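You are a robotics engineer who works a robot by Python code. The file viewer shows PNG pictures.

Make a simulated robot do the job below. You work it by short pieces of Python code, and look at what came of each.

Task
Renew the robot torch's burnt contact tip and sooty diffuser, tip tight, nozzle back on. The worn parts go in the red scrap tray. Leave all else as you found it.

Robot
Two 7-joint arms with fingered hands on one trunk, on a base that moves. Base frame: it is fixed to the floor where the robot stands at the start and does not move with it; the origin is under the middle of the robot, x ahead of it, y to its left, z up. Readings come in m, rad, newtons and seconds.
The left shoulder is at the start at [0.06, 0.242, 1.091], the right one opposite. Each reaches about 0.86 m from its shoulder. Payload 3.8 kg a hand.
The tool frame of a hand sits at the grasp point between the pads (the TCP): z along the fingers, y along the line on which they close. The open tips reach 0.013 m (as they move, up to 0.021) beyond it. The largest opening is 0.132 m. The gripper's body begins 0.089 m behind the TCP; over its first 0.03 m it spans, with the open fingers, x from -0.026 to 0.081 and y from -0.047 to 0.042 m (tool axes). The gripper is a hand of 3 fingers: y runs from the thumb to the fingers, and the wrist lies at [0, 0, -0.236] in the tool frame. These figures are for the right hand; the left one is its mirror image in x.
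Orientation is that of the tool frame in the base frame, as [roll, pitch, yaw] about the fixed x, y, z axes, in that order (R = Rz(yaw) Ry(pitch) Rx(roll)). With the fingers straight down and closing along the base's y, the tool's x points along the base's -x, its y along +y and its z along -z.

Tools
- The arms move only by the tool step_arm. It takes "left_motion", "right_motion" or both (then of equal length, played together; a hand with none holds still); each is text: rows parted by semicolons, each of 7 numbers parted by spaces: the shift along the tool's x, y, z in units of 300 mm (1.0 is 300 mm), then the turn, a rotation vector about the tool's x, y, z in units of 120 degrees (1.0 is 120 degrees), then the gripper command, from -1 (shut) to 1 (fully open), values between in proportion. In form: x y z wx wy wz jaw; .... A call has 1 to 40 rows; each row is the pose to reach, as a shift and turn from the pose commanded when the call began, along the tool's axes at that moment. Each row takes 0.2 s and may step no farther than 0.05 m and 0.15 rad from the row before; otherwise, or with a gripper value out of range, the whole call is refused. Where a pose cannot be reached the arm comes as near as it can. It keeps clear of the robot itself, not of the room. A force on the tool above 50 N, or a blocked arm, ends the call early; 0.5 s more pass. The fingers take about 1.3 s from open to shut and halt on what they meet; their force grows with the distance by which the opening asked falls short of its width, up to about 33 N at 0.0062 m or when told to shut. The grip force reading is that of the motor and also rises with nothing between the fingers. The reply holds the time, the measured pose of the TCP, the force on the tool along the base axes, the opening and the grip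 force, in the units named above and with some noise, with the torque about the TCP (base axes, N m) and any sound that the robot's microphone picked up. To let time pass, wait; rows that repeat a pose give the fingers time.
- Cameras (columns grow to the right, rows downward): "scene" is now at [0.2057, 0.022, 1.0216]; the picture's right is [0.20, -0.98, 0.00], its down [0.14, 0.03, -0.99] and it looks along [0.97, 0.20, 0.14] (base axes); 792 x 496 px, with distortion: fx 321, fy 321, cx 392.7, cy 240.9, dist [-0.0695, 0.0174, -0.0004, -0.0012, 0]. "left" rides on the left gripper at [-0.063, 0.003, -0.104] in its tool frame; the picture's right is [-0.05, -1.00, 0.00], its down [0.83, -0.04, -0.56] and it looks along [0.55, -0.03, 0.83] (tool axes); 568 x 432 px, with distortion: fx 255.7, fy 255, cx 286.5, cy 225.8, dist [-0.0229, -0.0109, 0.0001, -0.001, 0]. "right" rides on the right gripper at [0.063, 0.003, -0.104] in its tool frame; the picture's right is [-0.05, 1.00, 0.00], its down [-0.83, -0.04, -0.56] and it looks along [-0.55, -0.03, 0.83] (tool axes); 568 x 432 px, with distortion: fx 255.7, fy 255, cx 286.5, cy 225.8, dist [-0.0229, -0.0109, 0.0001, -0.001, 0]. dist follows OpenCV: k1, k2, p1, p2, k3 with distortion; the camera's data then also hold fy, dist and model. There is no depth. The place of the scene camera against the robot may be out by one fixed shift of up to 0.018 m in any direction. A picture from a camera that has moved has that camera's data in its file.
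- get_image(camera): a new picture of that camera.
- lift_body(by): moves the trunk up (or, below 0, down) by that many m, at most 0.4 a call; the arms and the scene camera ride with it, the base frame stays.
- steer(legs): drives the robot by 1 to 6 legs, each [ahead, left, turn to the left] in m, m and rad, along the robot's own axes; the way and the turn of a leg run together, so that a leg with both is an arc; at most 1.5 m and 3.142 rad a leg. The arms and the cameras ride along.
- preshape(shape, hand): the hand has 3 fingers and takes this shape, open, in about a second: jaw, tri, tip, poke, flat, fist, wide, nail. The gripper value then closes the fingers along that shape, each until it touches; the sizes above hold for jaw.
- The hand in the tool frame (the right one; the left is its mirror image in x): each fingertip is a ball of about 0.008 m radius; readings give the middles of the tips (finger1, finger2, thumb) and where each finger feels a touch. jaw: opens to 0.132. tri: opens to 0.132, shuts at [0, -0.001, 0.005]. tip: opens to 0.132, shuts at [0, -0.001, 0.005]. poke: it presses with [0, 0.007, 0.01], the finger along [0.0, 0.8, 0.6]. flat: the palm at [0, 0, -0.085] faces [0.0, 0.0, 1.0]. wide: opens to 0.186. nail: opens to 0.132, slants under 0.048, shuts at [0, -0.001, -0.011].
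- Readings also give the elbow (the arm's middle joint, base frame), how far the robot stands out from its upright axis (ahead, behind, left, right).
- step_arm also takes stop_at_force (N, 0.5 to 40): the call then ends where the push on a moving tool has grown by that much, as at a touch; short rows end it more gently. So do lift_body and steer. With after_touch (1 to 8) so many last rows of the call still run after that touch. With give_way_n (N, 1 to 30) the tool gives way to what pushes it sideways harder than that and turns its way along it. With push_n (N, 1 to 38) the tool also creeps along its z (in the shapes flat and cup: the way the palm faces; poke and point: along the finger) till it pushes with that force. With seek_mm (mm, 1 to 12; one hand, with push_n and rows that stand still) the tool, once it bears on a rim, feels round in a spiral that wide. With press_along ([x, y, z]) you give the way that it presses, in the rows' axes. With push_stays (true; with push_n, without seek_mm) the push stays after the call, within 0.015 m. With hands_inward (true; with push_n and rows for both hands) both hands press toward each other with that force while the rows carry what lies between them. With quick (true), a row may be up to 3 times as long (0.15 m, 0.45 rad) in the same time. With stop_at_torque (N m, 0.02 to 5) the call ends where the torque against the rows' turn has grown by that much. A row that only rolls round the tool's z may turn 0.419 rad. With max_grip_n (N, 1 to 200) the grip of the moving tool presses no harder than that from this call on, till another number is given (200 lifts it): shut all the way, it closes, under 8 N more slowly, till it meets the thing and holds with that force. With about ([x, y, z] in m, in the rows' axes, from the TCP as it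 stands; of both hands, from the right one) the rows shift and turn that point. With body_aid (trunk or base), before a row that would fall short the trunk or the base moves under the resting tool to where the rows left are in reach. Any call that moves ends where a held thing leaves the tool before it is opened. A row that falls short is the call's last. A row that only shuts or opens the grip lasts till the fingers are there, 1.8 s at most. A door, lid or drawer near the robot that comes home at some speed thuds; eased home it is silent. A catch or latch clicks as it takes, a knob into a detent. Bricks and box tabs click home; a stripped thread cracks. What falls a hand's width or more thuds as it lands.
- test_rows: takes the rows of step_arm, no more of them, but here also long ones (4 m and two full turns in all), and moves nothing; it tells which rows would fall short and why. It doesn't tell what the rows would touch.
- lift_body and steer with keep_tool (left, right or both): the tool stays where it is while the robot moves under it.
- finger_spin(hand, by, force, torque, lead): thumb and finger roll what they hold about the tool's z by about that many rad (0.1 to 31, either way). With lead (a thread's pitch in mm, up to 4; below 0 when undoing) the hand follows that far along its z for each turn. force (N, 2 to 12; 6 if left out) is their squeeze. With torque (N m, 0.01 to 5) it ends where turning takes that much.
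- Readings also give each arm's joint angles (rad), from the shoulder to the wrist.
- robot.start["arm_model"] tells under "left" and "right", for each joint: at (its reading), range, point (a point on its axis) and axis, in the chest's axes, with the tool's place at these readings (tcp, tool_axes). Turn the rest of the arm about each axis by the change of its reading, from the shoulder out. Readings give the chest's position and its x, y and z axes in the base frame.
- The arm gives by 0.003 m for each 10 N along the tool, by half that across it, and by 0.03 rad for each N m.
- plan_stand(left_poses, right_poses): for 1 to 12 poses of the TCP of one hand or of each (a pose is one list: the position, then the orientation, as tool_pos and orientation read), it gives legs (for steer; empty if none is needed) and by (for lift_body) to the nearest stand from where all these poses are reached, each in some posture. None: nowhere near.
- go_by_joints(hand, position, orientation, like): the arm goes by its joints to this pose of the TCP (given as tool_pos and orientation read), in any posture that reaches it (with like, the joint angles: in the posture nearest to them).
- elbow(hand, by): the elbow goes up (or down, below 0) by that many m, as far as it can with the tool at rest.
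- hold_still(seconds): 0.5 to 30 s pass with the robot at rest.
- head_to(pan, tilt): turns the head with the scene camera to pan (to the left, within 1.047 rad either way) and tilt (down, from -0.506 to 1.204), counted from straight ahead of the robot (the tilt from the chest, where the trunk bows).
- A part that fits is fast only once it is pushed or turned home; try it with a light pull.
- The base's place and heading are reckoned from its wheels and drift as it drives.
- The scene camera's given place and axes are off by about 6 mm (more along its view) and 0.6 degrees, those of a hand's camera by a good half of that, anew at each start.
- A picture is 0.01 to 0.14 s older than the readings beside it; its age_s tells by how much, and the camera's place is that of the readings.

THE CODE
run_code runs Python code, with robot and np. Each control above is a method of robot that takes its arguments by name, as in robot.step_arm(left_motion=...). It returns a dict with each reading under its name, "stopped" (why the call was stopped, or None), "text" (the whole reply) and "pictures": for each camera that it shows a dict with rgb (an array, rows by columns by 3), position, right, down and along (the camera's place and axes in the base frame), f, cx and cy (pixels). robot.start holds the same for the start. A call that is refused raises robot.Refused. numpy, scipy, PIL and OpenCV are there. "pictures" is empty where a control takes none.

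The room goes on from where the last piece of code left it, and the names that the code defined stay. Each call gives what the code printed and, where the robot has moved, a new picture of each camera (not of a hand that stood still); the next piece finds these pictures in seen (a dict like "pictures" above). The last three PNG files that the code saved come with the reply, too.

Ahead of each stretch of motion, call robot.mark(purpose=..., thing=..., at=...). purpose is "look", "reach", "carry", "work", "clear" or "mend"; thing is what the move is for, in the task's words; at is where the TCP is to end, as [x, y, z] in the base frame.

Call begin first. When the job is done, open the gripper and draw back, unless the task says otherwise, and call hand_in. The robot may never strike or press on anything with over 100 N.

Request:
begin()

```text
The code runs in /workdir/runs/start0.
time_s: 0.0
left_tool_pos: [0.3289, 0.2913, 1.1935]
left_orientation: [-3.141, -0.001, 3.141]
left_force: [0.6, -0.3, -0.5]
left_torque: [0.03, 0.0, -0.02]
left_grip_width: 0.1319
left_finger_force: 0.0
left_shape: jaw
left_fingertips: [[-0.0114, 0.0744, 0.0043], [0.0114, 0.0738, 0.0043], [0.0001, -0.0744, 0.004]]
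left_joint angles: [0.424, 2.328, 0.658, 1.785, -0.67, 1.871, -0.826]
left_elbow: [0.1127, 0.4653, 1.3168]
right_tool_pos: [0.3633, -0.0785, 1.1292]
right_orientation: [3.14, -0.003, 3.14]
right_force: [0.3, 0.0, 0.2]
right_torque: [0.01, -0.03, 0.01]
right_grip_width: 0.1318
right_finger_force: 0.2
right_shape: jaw
right_fingertips: [[0.0113, 0.0739, 0.0053], [-0.0124, 0.0742, 0.0043], [-0.0001, -0.0752, 0.0046]]
right_joint angles: [2.183, 0.918, -0.831, 1.897, 2.1, -2.011, 0.096]
right_elbow: [0.3614, -0.3453, 1.2266]
trunk travel left (down, up): [-0.4, 0.082]
robot x, y, heading: [0.0008, -0.0018, 0.001]
stands out: [0.44, 0.28, 0.545, 0.413]
chest position: [0.034, -0.0004, 1.1006]
chest axes: [[0.9148, 0.0, -0.4039], [0.0, 1.0, 0.0], [0.4039, 0.0, 0.9148]]
head pan, tilt: [0.202, -0.141]
at 0 s; pictures: scene, right, left
```

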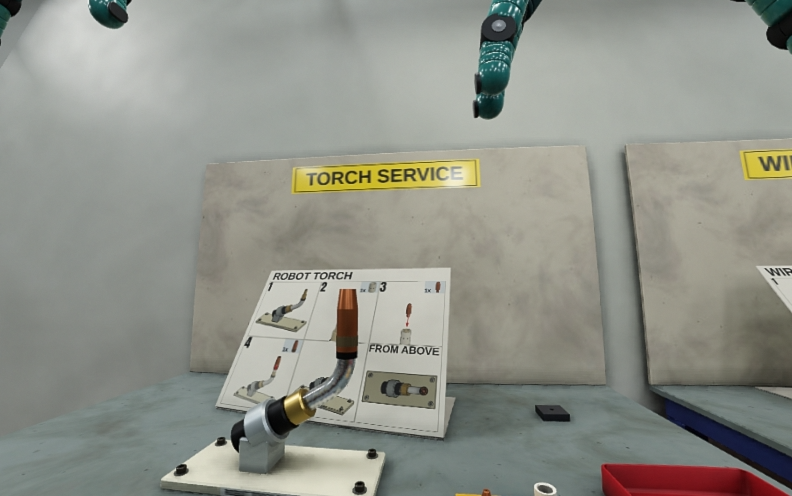

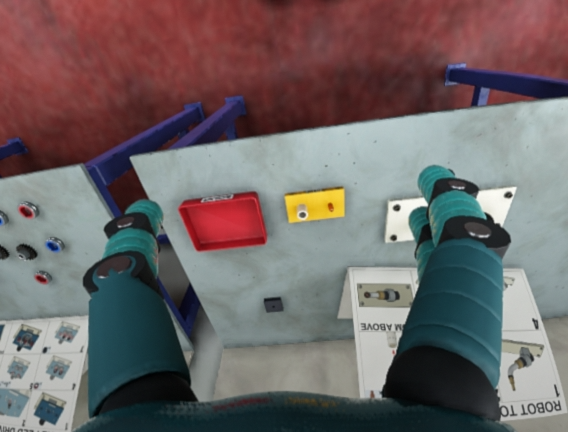

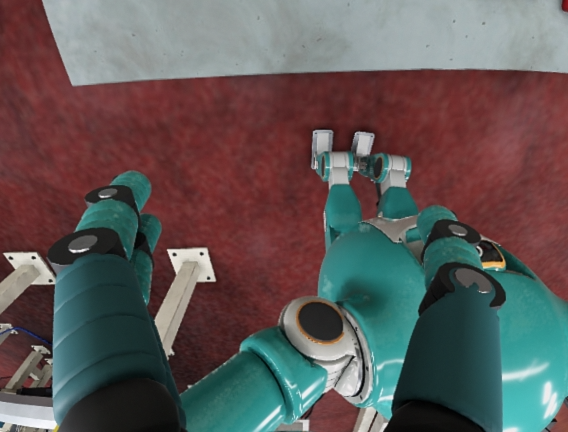

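```python
import numpy as np, cv2
from PIL import Image
print(robot.start.keys())
for k,v in robot.start['pictures'].items():
    print(k,{a:(b if a!='rgb' else b.shape) for a,b in v.items()})
print(robot.start['arm_model'])
def crop(p,box,s,name):
    im=Image.fromarray(p['rgb'] if isinstance(p,dict) else p).crop(box)
    im=im.resize((int(im.width*s),int(im.height*s)),Image.BICUBIC); im.save(name)
P=robot.start['pictures']
crop(P['scene'],(200,255,470,450),4.5,'a.png')
crop(P['right'],(160,170,560,430),3,'b.png')
print([m for m in dir(robot) if not m.startswith('_')])
```

```text
dict_keys(['stopped', 'text', 'time_s', 'left_tool_pos', 'left_orientation', 'left_force', 'left_torque', 'left_grip_width', 'left_finger_force', 'left_shape', 'left_fingertips', 'left_joint angles', 'left_elbow', 'right_tool_pos', 'right_orientation', 'right_force', 'right_torque', 'right_grip_width', 'right_finger_force', 'right_shape', 'right_fingertips', 'right_joint angles', 'right_elbow', 'trunk travel left (down, up)', 'robot x, y, heading', 'stands out', 'chest position', 'chest axes', 'head pan, tilt', 'pictures', 'arm_model'])
scene {'position': array([0.2057, 0.022 , 1.0216]), 'right': array([ 0.2015, -0.9795,  0.    ]), 'down': array([ 0.1384,  0.0285, -0.99  ]), 'along': array([0.9697, 0.1994, 0.1413]), 'f': 321.0, 'cx': 392.7, 'cy': 240.9, 'fy': 321.0, 'dist': array([-0.0695,  0.0174, -0.0004, -0.0012,  0.    ]), 'model': 'radial', 'age_s': 0.028, 'rgb': (496, 792, 3)}
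right {'position': array([ 0.3012, -0.0757,  1.2344]), 'right': array([0.053 , 0.9986, 0.0011]), 'down': array([ 0.8301, -0.0447,  0.5558]), 'along': array([ 0.555 , -0.0286, -0.8313]), 'f': 255.7, 'cx': 286.5, 'cy': 225.8, 'fy': 255.0, 'dist': array([-0.0229, -0.0109,  0.0001, -0.001 ,  0.    ]), 'model': 'radial', 'age_s': 0.05, 'rgb': (432, 568, 3)}
left {'position': array([0.3925, 0.2942, 1.2964]), 'right': array([ 0.0513, -0.9987,  0.0012]), 'down': array([-0.8306, -0.0421,  0.5554]), 'along': array([-0.5546, -0.0295, -0.8316]), 'f': 255.7, 'cx': 286.5, 'cy': 225.8, 'fy': 255.0, 'dist': array([-0.0229, -0.0109,  0.0001, -0.001 ,  0.    ]), 'model': 'radial', 'age_s': 0.025, 'rgb': (432, 568, 3)}
{'left': {'at': [0.42481, 2.32827, 0.65816, 1.78547, -0.67038, 1.87152, -0.82572], 'range': [[-1.15192, 2.96706], [-0.40143, 2.56563], [-2.56563, 2.56563], [0.03491, 2.51327], [-2.86234, 2.86234], [-2.00713, 2.00713], [-3.00197, 3.00197]], 'point': [[0.02, 0.1739, 0.0], [0.0284, 0.2424, 0.0017], [0.0108, 0.3138, 0.0646], [-0.0156, 0.4655, 0.2321], [0.0319, 0.422, 0.3082], [0.1376, 0.2909, 0.4204], [0.1598, 0.2908, 0.3701]], 'axis': [[0.0, -0.9553, -0.2955], [0.9111, -0.1218, 0.3937], [0.182, -0.7382, -0.6496], [0.8498, 0.4505, -0.2738], [-0.5221, 0.6479, -0.5546], [0.6209, 0.7346, 0.2736], [-0.4038, 0.0005, 0.9149]], 'slides': [False, False, False, False, False, False, False], 'tcp': [0.233, 0.2907, 0.2042], 'tool_axes': [[-0.9149, 0.0007, -0.4038], [0.0009, 1.0, -0.0002], [0.4038, -0.0005, -0.9149]]}, 'right': {'at': [2.18271, 0.91735, -0.83025, 1.89787, 2.1005, -2.0101, 0.09512], 'range': [[-1.15192, 2.96706], [-0.40143, 2.56563], [-2.56563, 2.56563], [0.03491, 2.51327], [-2.86234, 2.86234], [-2.00713, 2.00713], [-3.00197, 3.00197]], 'point': [[0.02, -0.1739, 0.0], [0.0367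, -0.2334, 0.0307], [0.1013, -0.2735, 0.0905], [0.2508, -0.3431, 0.2474], [0.2453, -0.2612, 0.304], [0.1946, -0.0789, 0.3758], [0.2168, -0.0789, 0.3255]], 'axis': [[0.0, -0.9553, 0.2955], [0.5745, -0.2419, -0.782], [0.6674, -0.4146, 0.6186], [-0.7437, -0.4133, 0.5254], [-0.2502, 0.9009, 0.3545], [0.9107, 0.0948, 0.402], [0.4038, 0.0001, -0.9148]], 'slides': [False, False, False, False, False, False, False], 'tcp': [0.2901, -0.0789, 0.1596], 'tool_axes': [[-0.9148, 0.0003, -0.4038], [0.0002, 1.0, 0.0002], [0.4038, 0.0001, -0.9148]]}}
['Refused', 'start']
at 0 s; pictures: a.png, b.png
```

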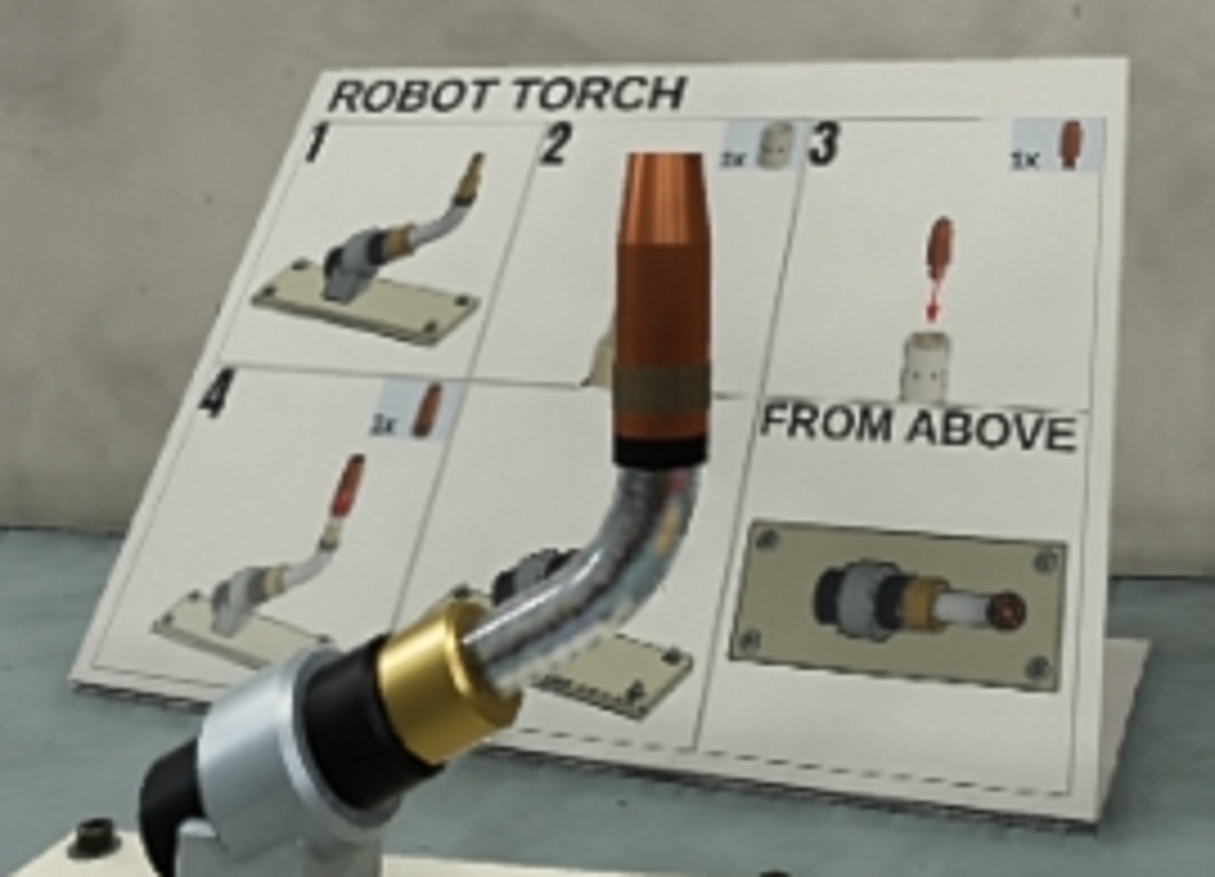

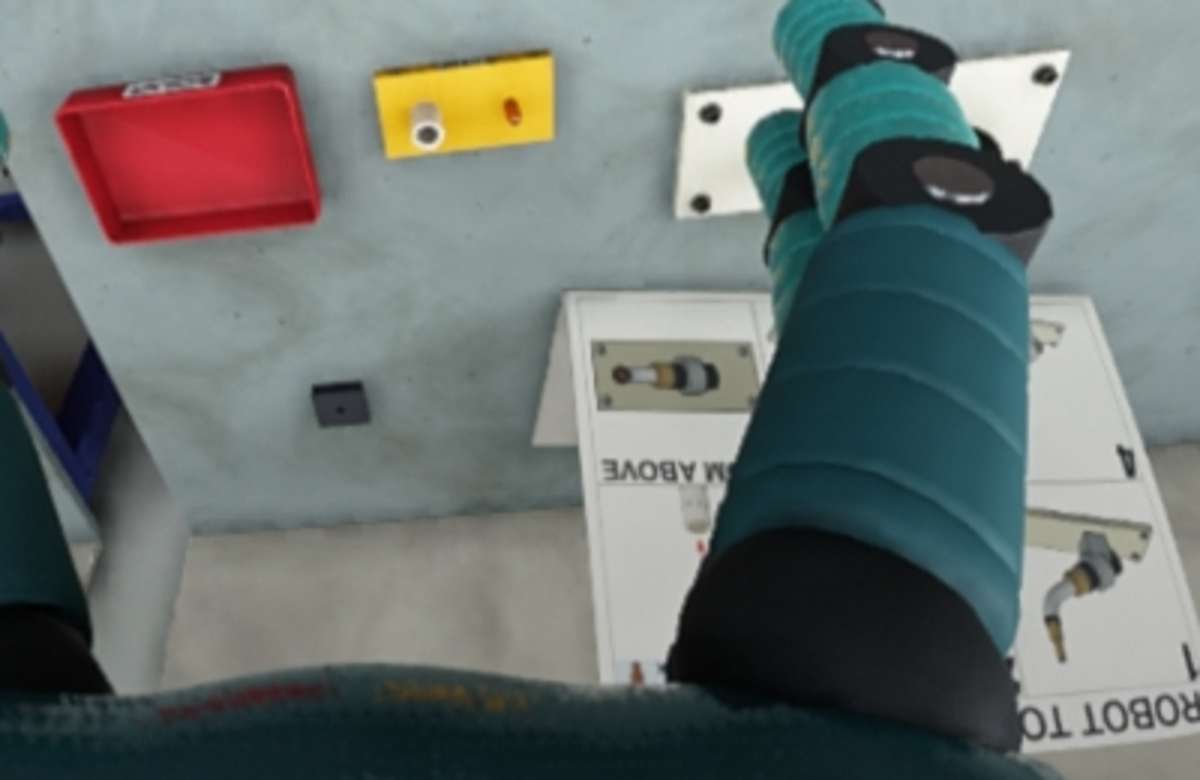

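```python
robot.mark(purpose="look", thing="torch, new parts and scrap tray", at=[0.3633,-0.0785,1.1292])
r=robot.head_to(pan=0.0,tilt=0.42)
print(r['text'])
S1=r['pictures']['scene'] if 'scene' in r['pictures'] else robot.get_image(camera='scene')['pictures']['scene']
print({a:b for a,b in S1.items() if a!='rgb'})
crop(S1,(0,0,792,496),2,'a.png')
```

```text
time_s: 1.4
left_tool_pos: [0.3289, 0.2913, 1.1935]
left_orientation: [-3.141, -0.001, 3.141]
left_force: [0.0, -0.6, -1.1]
left_torque: [0.01, 0.0, 0.02]
left_grip_width: 0.1319
left_finger_force: 0.1
left_shape: jaw
left_fingertips: [[-0.0114, 0.0744, 0.0043], [0.0114, 0.0738, 0.0043], [0.0001, -0.0744, 0.004]]
left_joint angles: [0.424, 2.328, 0.658, 1.785, -0.67, 1.871, -0.826]
left_elbow: [0.1127, 0.4653, 1.3168]
right_tool_pos: [0.3633, -0.0786, 1.1292]
right_orientation: [3.14, -0.003, 3.14]
right_force: [0.4, -0.2, -0.2]
right_torque: [-0.01, -0.01, 0.04]
right_grip_width: 0.1318
right_finger_force: 0.1
right_shape: jaw
right_fingertips: [[0.0113, 0.0739, 0.0053], [-0.0124, 0.0742, 0.0043], [-0.0001, -0.0752, 0.0046]]
right_joint angles: [2.183, 0.918, -0.831, 1.897, 2.1, -2.011, 0.096]
right_elbow: [0.3614, -0.3453, 1.2266]
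trunk travel left (down, up): [-0.4, 0.082]
robot x, y, heading: [0.0008, -0.0018, 0.001]
stands out: [0.44, 0.28, 0.545, 0.413]
chest position: [0.034, -0.0004, 1.1006]
chest axes: [[0.9148, 0.0, -0.4039], [0.0, 1.0, 0.0], [0.4039, 0.0, 0.9148]]
head pan, tilt: [0.002, 0.422]
{'position': array([2.128e-01, 2.000e-04, 9.570e-01]), 'right': array([ 0.0013, -1.    ,  0.    ]), 'down': array([-4.093e-01, -5.000e-04, -9.124e-01]), 'along': array([ 0.9124,  0.0012, -0.4093]), 'f': 321.0, 'cx': 392.7, 'cy': 240.9, 'fy': 321.0, 'dist': array([-0.0695,  0.0174, -0.0004, -0.0012,  0.    ]), 'model': 'radial', 'age_s': 0.025}
at 1 s; pictures: scene, a.png
```

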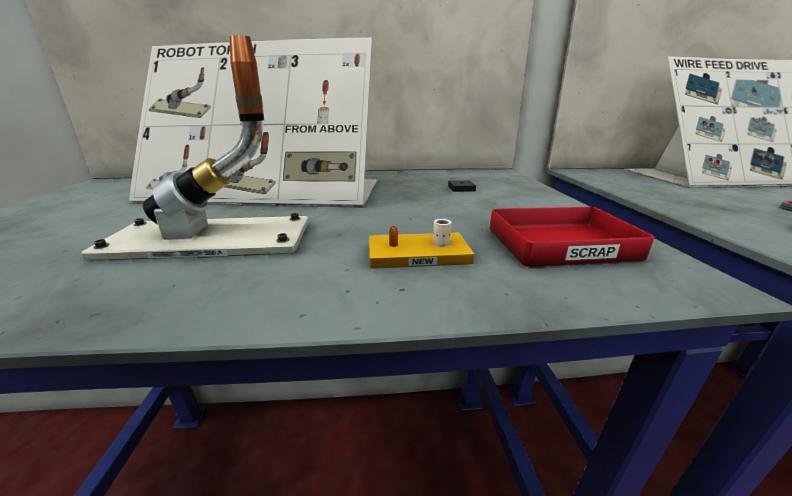

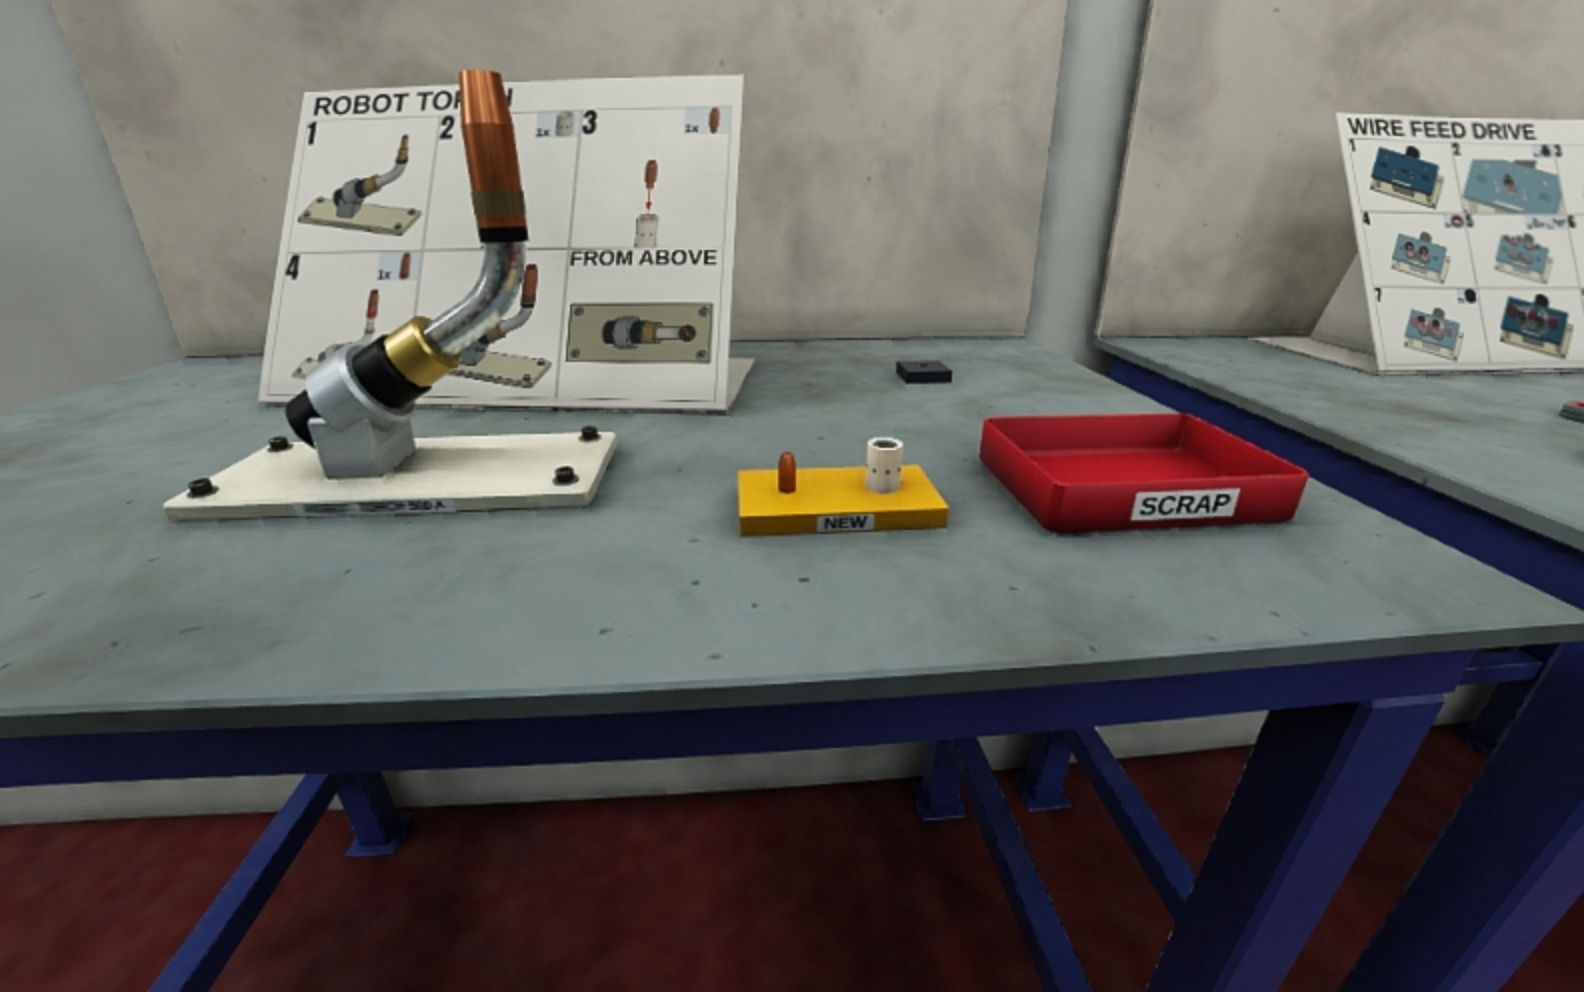

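```python
from scipy.spatial.transform import Rotation as Rot
S0=P['scene']; R0=P['right']
def K(p): return np.array([[p['f'],0,p['cx']],[0,p['fy'],p['cy']],[0,0,1.]])
def Rc(p): return np.array([p['right'],p['down'],p['along']]).T
def ray(p,uv):
    x=cv2.undistortPointsIter(np.array([[uv]],float),K(p),np.array(p['dist'],float),None,None,(3,100,1e-10))[0,0]
    d=Rc(p)@np.array([x[0],x[1],1.]); return np.array(p['position']),d/np.linalg.norm(d)
def proj(p,X):
    X=np.atleast_2d(np.array(X,float)); Xc=(X-p['position'])@Rc(p)
    return cv2.projectPoints(Xc,np.zeros(3),np.zeros(3),K(p),np.array(p['dist'],float))[0][:,0,:].squeeze()
def tri(*obs):
    A=np.zeros((3,3));b=np.zeros(3)
    for p,uv in obs:
        o,d=ray(p,uv);M=np.eye(3)-np.outer(d,d);A+=M;b+=M@o
    X=np.linalg.solve(A,b)
    return X.round(4),[np.round(proj(p,X)-uv,1) for p,uv in obs]
def onz(p,uv,z):
    o,d=ray(p,uv);return (o+d*(z-o[2])/d[2]).round(4)
def grid(p,box,s,name,step=10):
    from PIL import ImageDraw
    im=Image.fromarray(p['rgb'] if isinstance(p,dict) else p).crop(box)
    im=im.resize((int(im.width*s),int(im.height*s)),Image.BICUBIC)
    d=ImageDraw.Draw(im)
    for x in range((box[0]//step+1)*step,box[2],step):
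        X=(x-box[0]+.5)*s; d.line([X,0,X,8],fill=(255,255,0)); d.text((X+2,8),str(x),fill=(0,255,0))
        for y in range((box[1]//step+1)*step,box[3],step):
            Y=(y-box[1]+.5)*s; d.ellipse([X-1,Y-1,X+1,Y+1],fill=(0,255,0))
    for y in range((box[1]//step+1)*step,box[3],step):
        Y=(y-box[1]+.5)*s; d.line([0,Y,8,Y],fill=(255,255,0)); d.text((10,Y-5),str(y),fill=(0,255,0))
    im.save(name)
def avgimg(cam,n=6):
    ps=[robot.get_image(camera=cam)['pictures'][cam] for i in range(n)]
    p=dict(ps[-1]); p['rgb']=np.mean([q['rgb'].astype(float) for q in ps],0).round().astype(np.uint8)
    for k in ['position','right','down','along']: p[k]=np.mean([q[k] for q in ps],0)
    return p
S1=avgimg('scene'); R1=avgimg('right')
grid(S1,(360,200,490,275),10,'a.png')
grid(R1,(270,175,420,250),9,'b.png')
grid(S1,(70,20,320,270),4.5,'c.png',20)
```

```text
at 1 s; pictures: a.png, b.png, c.png
```

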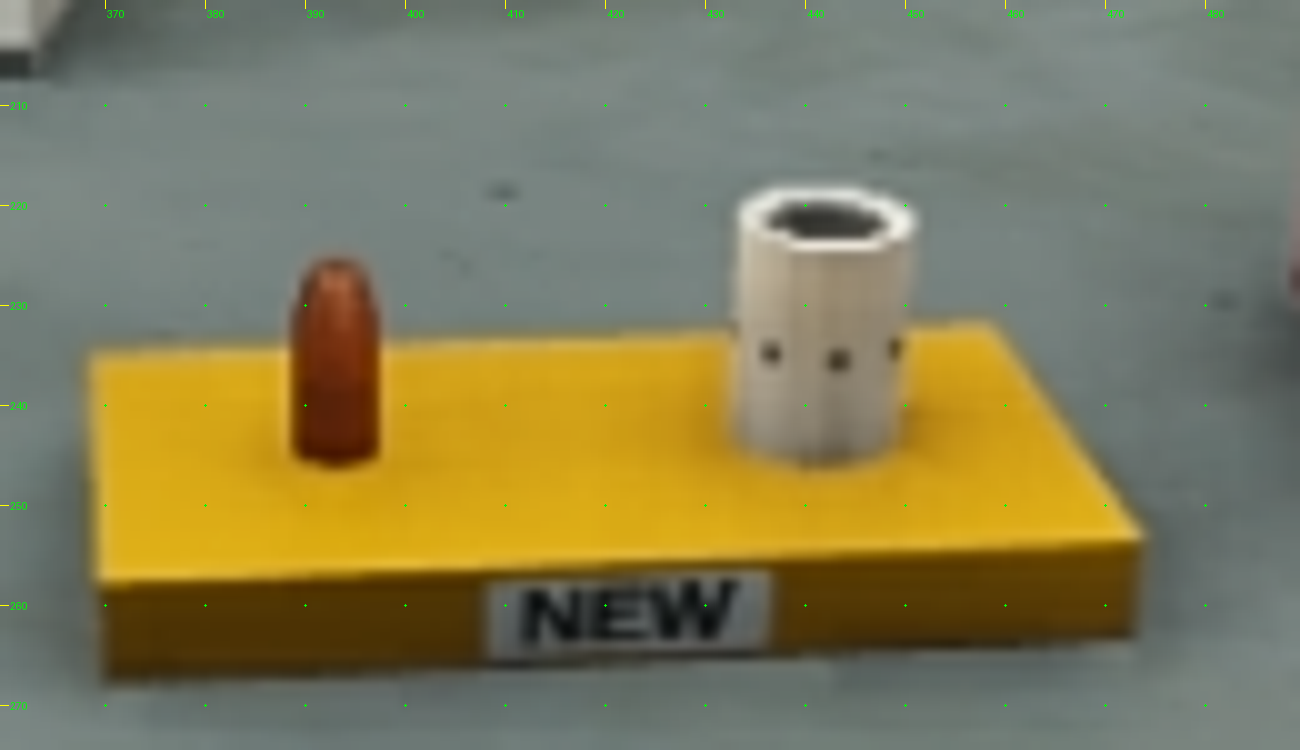

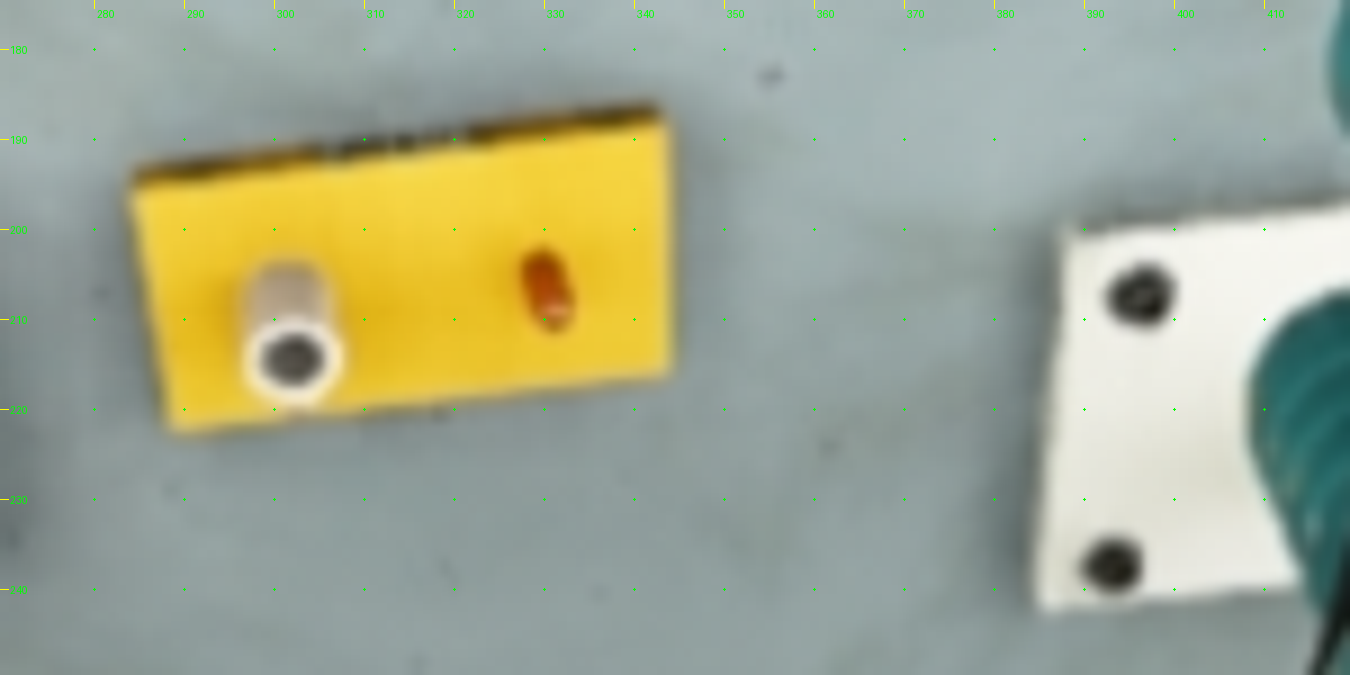

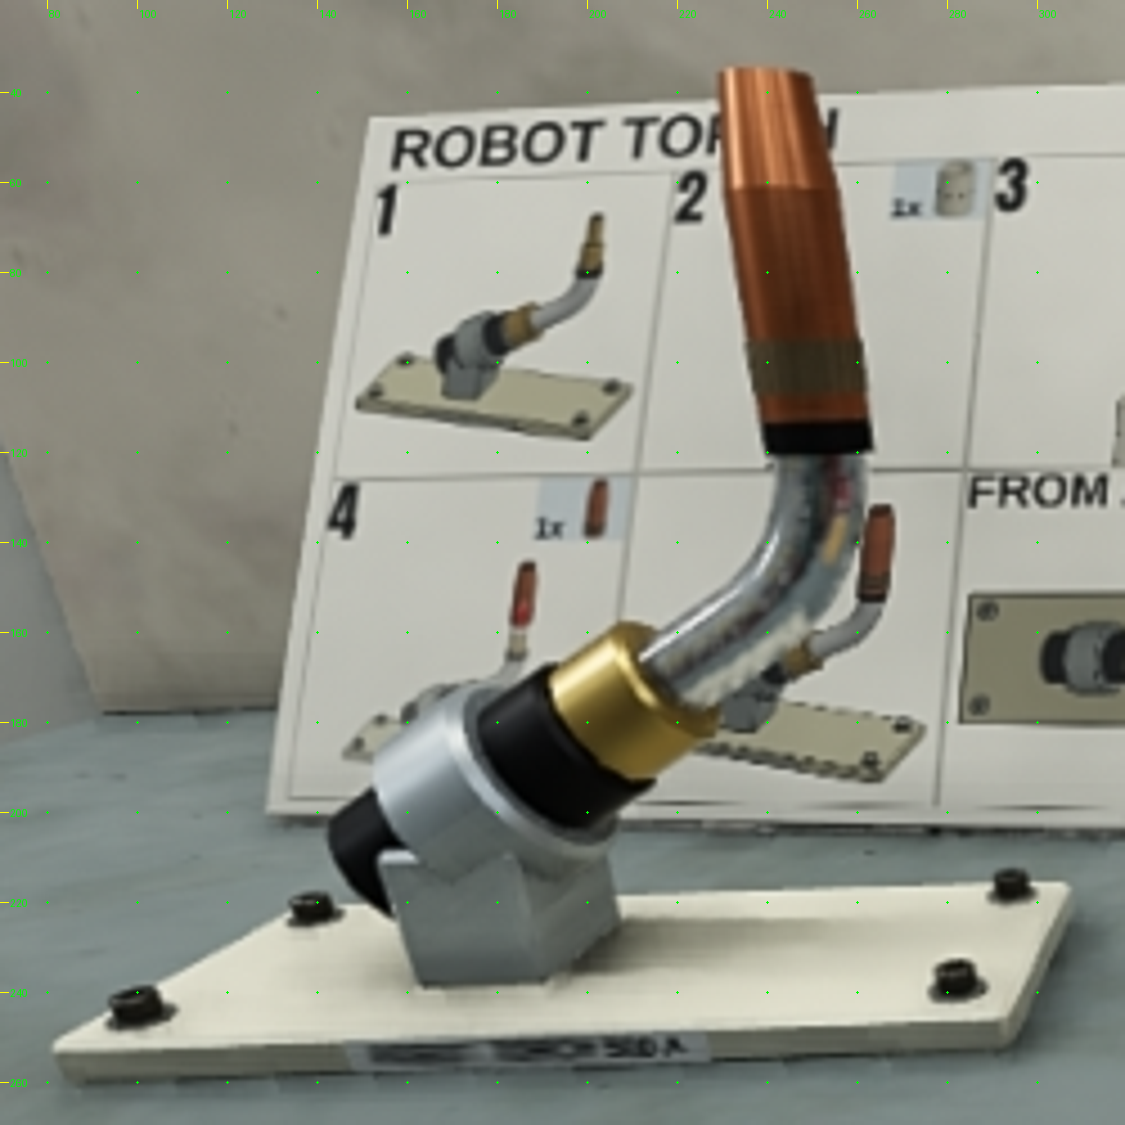

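```python
print('diff top',tri((S1,(442.1,221.4)),(R1,(302.1,214.5))))
print('tip top',tri((S1,(393.2,226.2)),(R1,(331.3,209.3))))
print('hold FL',tri((S1,(369.2,257.6)),(R1,(343.7,188.2))))
print('hold FR',tri((S1,(473.8,253.2)),(R1,(284.2,195.5))))
print('hold BL',tri((S1,(368.3,234.8)),(R1,(344,216.2))))
print('hold BR',tri((S1,(458.8,231.8)),(R1,(288.4,222.5))))
print('bolt FR',tri((S1,(282,234.5)),(R1,(396.5,207.8)),(S0,(359.5,485))))
print('bolt BR',tri((S1,(294.2,214.5)),(R1,(393.2,237.8)),(S0,(372,451.5))))
print('noz top',tri((S1,(239.8,35.5)),(S0,(347.8,289))))
print('noz bot',tri((S1,(251,113.5)),(S0,(346.6,352))))
grid(S0,(320,280,380,380),10,'a.png')
grid(S1,(215,25,285,135),10,'b.png')
grid(R1,(340,260,568,432),6,'c.png',20)
```

```text
diff top (array([ 0.5487, -0.0571,  0.8296]), [array([2.1, 0.5]), array([1.3, 0.3])])
tip top (array([ 0.5422, -0.0026,  0.8263]), [array([2.4, 0.6]), array([1.5, 0.2])])
hold FL (array([0.5115, 0.0225, 0.8032]), [array([2.6, 0.6]), array([1.5, 0.1])])
hold FR (array([ 0.5211, -0.0891,  0.8036]), [array([2.1, 0.6]), array([1.2, 0.4])])
hold BL (array([0.5732, 0.0276, 0.8028]), [array([2.3, 0.5]), array([1.5, 0.1])])
hold BR (array([ 0.5823, -0.0842,  0.8032]), [array([1.7, 0.4]), array([1.1, 0.3])])
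bolt FR (array([0.5541, 0.1273, 0.8106]), [array([2., 1.]), array([ 2.6, -0.1]), array([2.1, 0. ])])
bolt BR (array([0.6271, 0.1338, 0.8098]), [array([1.6, 0.7]), array([2.1, 0.1]), array([1.4, 0.2])])
noz top (array([0.5838, 0.1558, 1.0187]), [array([-0.2,  0.1]), array([ 0.2, -0.1])])
noz bot (array([0.5838, 0.1561, 0.9434]), [array([-0.2,  0.1]), array([ 0.2, -0.1])])
at 1 s; pictures: a.png, b.png, c.png
```

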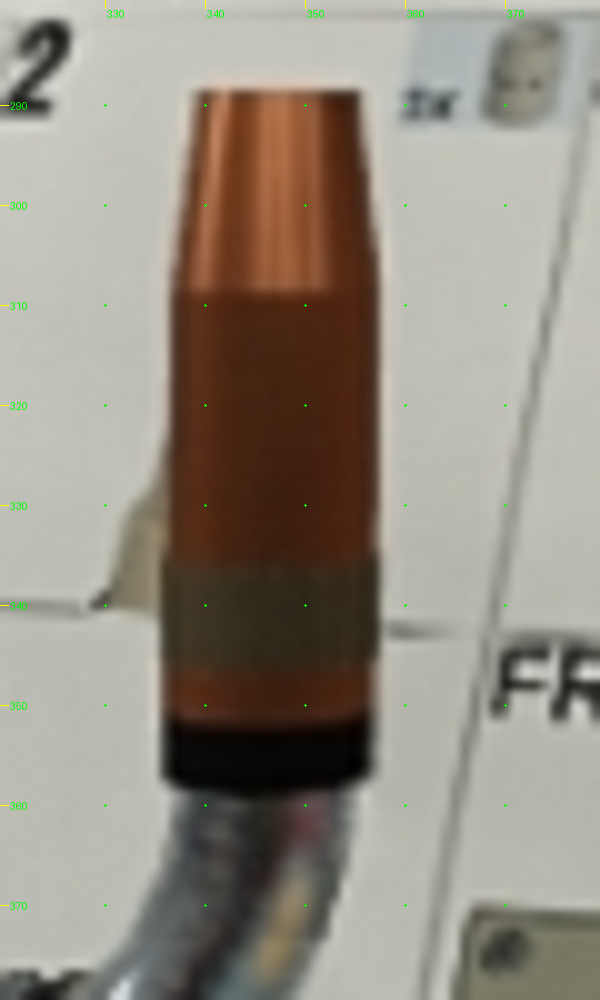

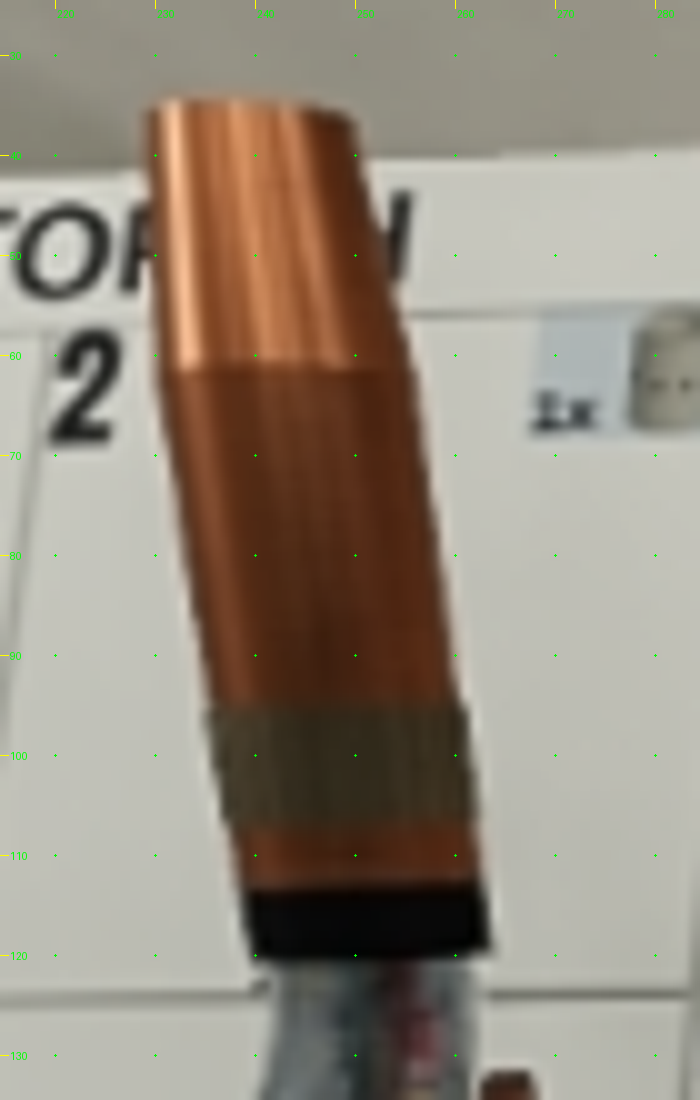

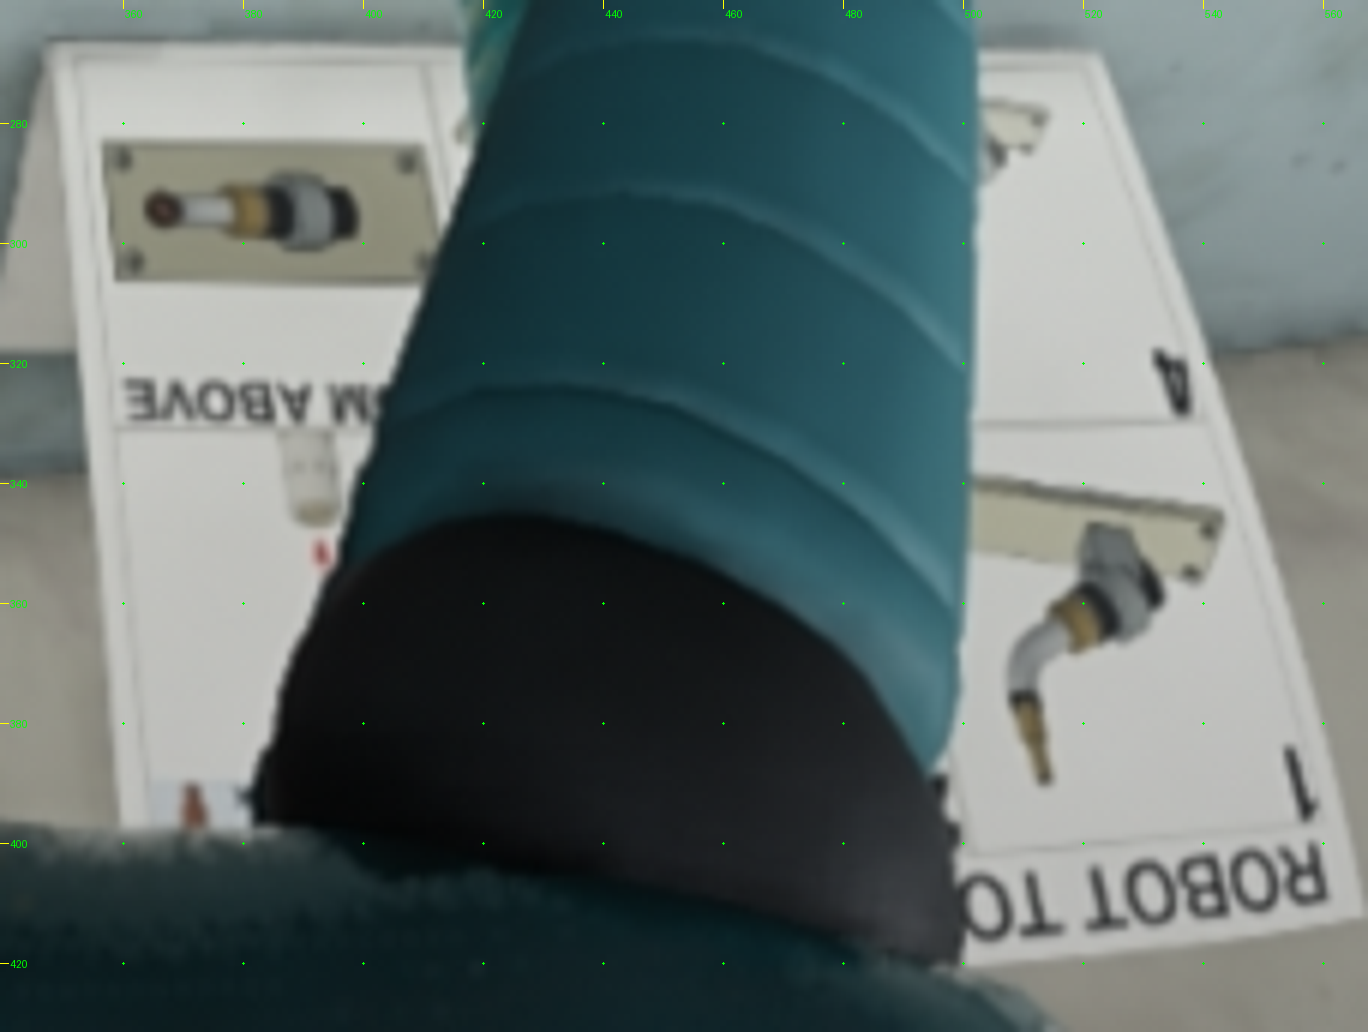

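```python
print('card TL',tri((S1,(151.6,45.7)),(S0,(271.5,270.5))))
print('card TR',tri((S1,(371.5,37.5)),(S0,(451.5,267.5))))
print('card BR',tri((S1,(363,205)),(R1,(347.5,266.5))))
for uv in [(20,355),(396,338),(790,312)]: print('edge',onz(S1,uv,0.791))
for uv in [(185,205),(256,194),(267,243),(198,250)]: print('tray',onz(R1,uv,0.818))
print('tray BL',tri((S1,(492,209)),(R1,(266,243))))
print('block',tri((S1,(462,183)),(R1,(273.5,306))))
pi=np.pi
def pose(p,yaw): return [float(p[0]),float(p[1]),float(p[2]),pi,0,float(yaw)]
for yl,yr in [(pi,pi),(pi/2,pi),(0,pi),(0,pi+0.4),(0,pi+0.8),(-pi/2,pi+0.4)]:
    L=[pose((0.584,0.156,0.985),yl),pose((0.584,0.156,1.08),yl)]
    R=[pose((0.584,0.156,0.98),yr),pose((0.584,0.156,1.06),yr),pose((0.55,-0.19,0.83),yr),pose((0.545,-0.03,0.82),yr)]
    r=robot.plan_stand(left_poses=L,right_poses=R); print(yl,yr,r['text'])
```

```text
card TL (array([0.8962, 0.4608, 1.0589]), [array([ 0.2, -0. ]), array([-0.1,  0. ])])
card TR (array([0.866 , 0.0372, 1.0594]), [array([ 0.6, -0.3]), array([-0.5,  0.2])])
card BR (array([0.7168, 0.0472, 0.7948]), [array([1.5, 0.4]), array([1.1, 0.1])])
edge [0.3784 0.2723 0.791 ]
edge [ 0.4031 -0.0021  0.791 ]
edge [ 0.4286 -0.3529  0.791 ]
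tray [ 0.5225 -0.2762  0.818 ]
tray [ 0.5071 -0.1414  0.818 ]
tray [ 0.6196 -0.1322  0.818 ]
tray [ 0.6304 -0.2784  0.818 ]
tray BL (array([ 0.617 , -0.1327,  0.822 ]), [array([0.9, 0.2]), array([0.5, 0.2])])
block (array([ 0.837 , -0.1368,  0.8027]), [array([0.2, 0. ]), array([0.2, 0. ])])
3.141592653589793 3.141592653589793 legs: [[0.15, 0.15, 0.0]]
by: 0.0
1.5707963267948966 3.141592653589793 legs: [[0.15, 0.15, 0.0]]
by: 0.0
0 3.141592653589793 legs: [[0.15, 0.15, 0.0]]
by: 0.0
0 3.541592653589793 legs: [[0.15, 0.15, 0.0]]
by: 0.0
0 3.941592653589793 legs: [[0.15, 0.15, 0.0]]
by: 0.0
-1.5707963267948966 3.541592653589793 legs: [[0.15, 0.15, 0.0]]
by: 0.0
at 1 s; pictures: scene
```

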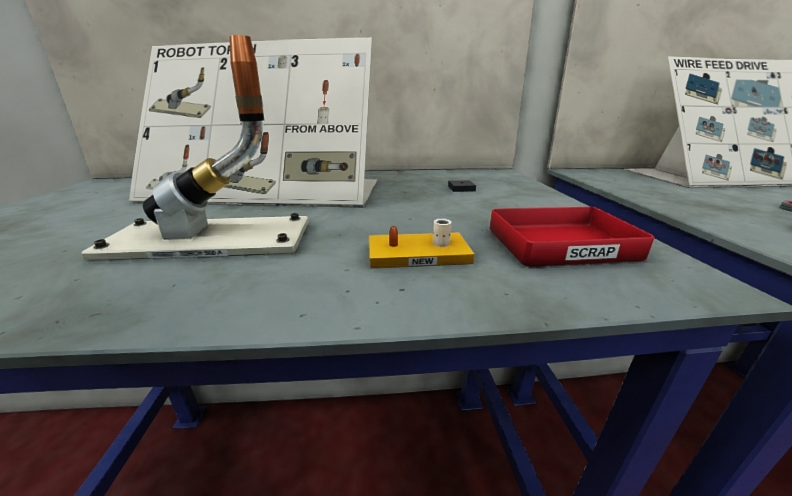

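```python
from scipy.optimize import least_squares
AM=robot.start['arm_model']
def fk(hand,q,chest,full=False):
    m=AM[hand]; T=np.eye(4); pts=[]
    for i in range(7):
        a=np.array(m['axis'][i]);a=a/np.linalg.norm(a);p=np.array(m['point'][i])
        pts.append((T@np.r_[p,1])[:3])
        Rm=Rot.from_rotvec(a*(q[i]-m['at'][i])).as_matrix();Ti=np.eye(4);Ti[:3,:3]=Rm;Ti[:3,3]=p-Rm@p
        T=T@Ti
    T0=np.eye(4);T0[:3,:3]=np.array(m['tool_axes']).T;T0[:3,3]=m['tcp']
    T=chest@T@T0
    if full: return T,[(chest@np.r_[p,1])[:3] for p in pts]
    return T
def chestT(r):
    T=np.eye(4);T[:3,:3]=np.array(r['chest axes']).T;T[:3,3]=r['chest position'];return T
C0=chestT(robot.start)
print(fk('right',robot.start['right_joint angles'],C0).round(3))
def Rdown(yaw): return Rot.from_euler('xyz',[pi,0,yaw]).as_matrix()
def ik(hand,p,Rm,chest,q0,w=0.003):
    rg=np.array(AM[hand]['range']);mid=rg.mean(1);half=(rg[:,1]-rg[:,0])/2
    def f(q):
        T=fk(hand,q,chest)
        return np.r_[(T[:3,3]-p)*3,Rot.from_matrix(T[:3,:3]@Rm.T).as_rotvec(),w*((q-mid)/half)**5]
    s=least_squares(f,np.clip(q0,rg[:,0]+1e-3,rg[:,1]-1e-3),bounds=(rg[:,0],rg[:,1]))
    e=f(s.x); return s.x,np.linalg.norm(e[:3])/3,np.linalg.norm(e[3:6]),np.minimum(s.x-rg[:,0],rg[:,1]-s.x).min()
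qR=np.array(robot.start['right_joint angles']);qL=np.array(robot.start['left_joint angles'])
for dx,dy in [(0.1,0.1),(0.15,0.1),(0.15,0.15),(0.12,0.15),(0.1,0.2),(0.18,0.12)]:
    C=C0.copy();C[:2,3]+=[dx,dy]
    print('stand',dx,dy)
    for h,p,y,q0 in [('right',(0.584,0.156,1.0),pi,qR),('right',(0.584,0.156,1.07),pi,qR),('right',(0.56,-0.19,0.85),pi,qR),('right',(0.545,-0.03,0.815),pi,qR),('left',(0.584,0.156,0.985),pi,qL),('left',(0.584,0.156,1.08),pi,qL)]:
        q,ep,er,mg=ik(h,np.array(p),Rdown(y),C,q0); print('  ',h,p,q.round(2),round(ep,4),round(er,3),round(mg,2))
```

```text
[[-1.00e+00  3.00e-03  0.00e+00  3.64e-01]
 [ 3.00e-03  1.00e+00 -1.00e-03 -8.00e-02]
 [-0.00e+00 -1.00e-03 -1.00e+00  1.13e+00]
 [ 0.00e+00  0.00e+00  0.00e+00  1.00e+00]]
stand 0.1 0.1
   right (0.584, 0.156, 1.0) [ 2.35  0.58 -1.51  1.41  1.99 -1.52 -0.27] 0.0 0.0 0.49
   right (0.584, 0.156, 1.07) [ 2.47  0.57 -1.5   1.28  2.09 -1.63 -0.34] 0.0 0.0 0.38
   right (0.56, -0.19, 0.85) [ 1.82  1.49 -1.5   2.    1.66 -1.31 -0.66] 0.0 0.0 0.51
   right (0.545, -0.03, 0.815) [ 1.9   1.06 -1.57  2.01  1.56 -1.28 -0.21] 0.0 0.0 0.51
   left (0.584, 0.156, 0.985) [-0.84  2.57  1.57  1.88 -1.19  1.34 -0.42] 0.0747 0.156 0.0
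   left (0.584, 0.156, 1.08) [-0.65  2.57  1.57  1.76 -1.04  1.48 -0.47] 0.077 0.164 0.0
stand 0.15 0.1
   right (0.584, 0.156, 1.0) [ 2.36  0.62 -1.47  1.61  1.98 -1.5  -0.1 ] 0.0 0.0 0.51
   right (0.584, 0.156, 1.07) [ 2.47  0.63 -1.44  1.5   2.09 -1.61 -0.17] 0.0 0.0 0.4
   right (0.56, -0.19, 0.85) [ 1.76  1.59 -1.45  2.2   1.62 -1.3  -0.57] 0.0 0.0 0.31
   right (0.545, -0.03, 0.815) [ 1.9   1.1  -1.58  2.19  1.51 -1.28 -0.06] 0.0 0.0 0.32
   left (0.584, 0.156, 0.985) [-0.8   2.57  1.57  1.98 -1.16  1.35 -0.32] 0.0597 0.125 0.0
   left (0.584, 0.156, 1.08) [-0.6   2.57  1.57  1.85 -0.98  1.49 -0.38] 0.0609 0.13 0.0
stand 0.15 0.15
   right (0.584, 0.156, 1.0) [ 2.34  0.77 -1.48  1.75  1.98 -1.49 -0.12] 0.0 0.0 0.52
   right (0.584, 0.156, 1.07) [ 2.46  0.78 -1.45  1.63  2.1  -1.6  -0.19] 0.0 0.0 0.4
   right (0.56, -0.19, 0.85) [ 1.64  1.71 -1.37  2.15  1.65 -1.29 -0.74] 0.0 0.0 0.36
   right (0.545, -0.03, 0.815) [ 1.83  1.26 -1.55  2.24  1.5  -1.28 -0.18] 0.0 0.0 0.27
   left (0.584, 0.156, 0.985) [-0.78  2.57  1.57  2.02 -1.15  1.28 -0.27] 0.0913 0.188 0.0
   left (0.584, 0.156, 1.08) [-0.58  2.57  1.57  1.9  -0.98  1.41 -0.33] 0.0911 0.193 0.0
stand 0.12 0.15
   right (0.584, 0.156, 1.0) [ 2.34  0.75 -1.51  1.63  1.98 -1.5  -0.22] 0.0 0.0 0.51
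   right (0.584, 0.156, 1.07) [ 2.46  0.75 -1.49  1.52  2.09 -1.61 -0.28] 0.0 0.0 0.4
   right (0.56, -0.19, 0.85) [ 1.72  1.64 -1.44  2.04  1.66 -1.3  -0.78] 0.0 0.0 0.47
   right (0.545, -0.03, 0.815) [ 1.84  1.23 -1.55  2.13  1.53 -1.28 -0.26] 0.0 0.0 0.39
   left (0.584, 0.156, 0.985) [-0.81  2.57  1.57  1.96 -1.17  1.27 -0.33] 0.0992 0.204 0.0
   left (0.584, 0.156, 1.08) [-0.62  2.57  1.57  1.85 -1.01  1.4  -0.38] 0.0996 0.211 0.0
stand 0.1 0.2
   right (0.584, 0.156, 1.0) [ 2.32  0.87 -1.54  1.66  1.98 -1.5  -0.32] 0.0 0.0 0.51
   right (0.584, 0.156, 1.07) [ 2.45  0.87 -1.53  1.55  2.09 -1.61 -0.38] 0.0 0.0 0.39
   right (0.56, -0.19, 0.85) [ 1.67  1.67 -1.42  1.89  1.7  -1.3  -0.97] 0.0 0.0 0.62
   right (0.545, -0.03, 0.815) [ 1.79  1.34 -1.52  2.07  1.56 -1.27 -0.44] 0.0 0.0 0.45
   left (0.584, 0.156, 0.985) [-0.81  2.57  1.57  1.97 -1.18  1.2  -0.32] 0.1369 0.275 0.0
   left (0.584, 0.156, 1.08) [-0.63  2.57  1.57  1.87 -1.02  1.32 -0.37] 0.1361 0.284 0.0
stand 0.18 0.12
   right (0.584, 0.156, 1.0) [ 2.35  0.7  -1.44  1.77  1.98 -1.49 -0.01] 0.0 0.0 0.52
   right (0.584, 0.156, 1.07) [ 2.46  0.71 -1.4   1.66  2.1  -1.6  -0.08] 0.0 0.0 0.41
   right (0.56, -0.19, 0.85) [ 1.39  1.68 -1.06  2.29  1.6  -1.36 -0.59] 0.0 0.0 0.23
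   right (0.545, -0.03, 0.815) [ 1.87  1.18 -1.58  2.32  1.47 -1.28 -0.01] 0.0 0.0 0.19
   left (0.584, 0.156, 0.985) [-0.76  2.57  1.57  2.06 -1.14  1.32 -0.23] 0.0651 0.135 0.0
   left (0.584, 0.156, 1.08) [-0.56  2.57  1.57  1.93 -0.95  1.46 -0.3 ] 0.0649 0.138 0.0
at 1 s; pictures: none, as the robot has not moved
```

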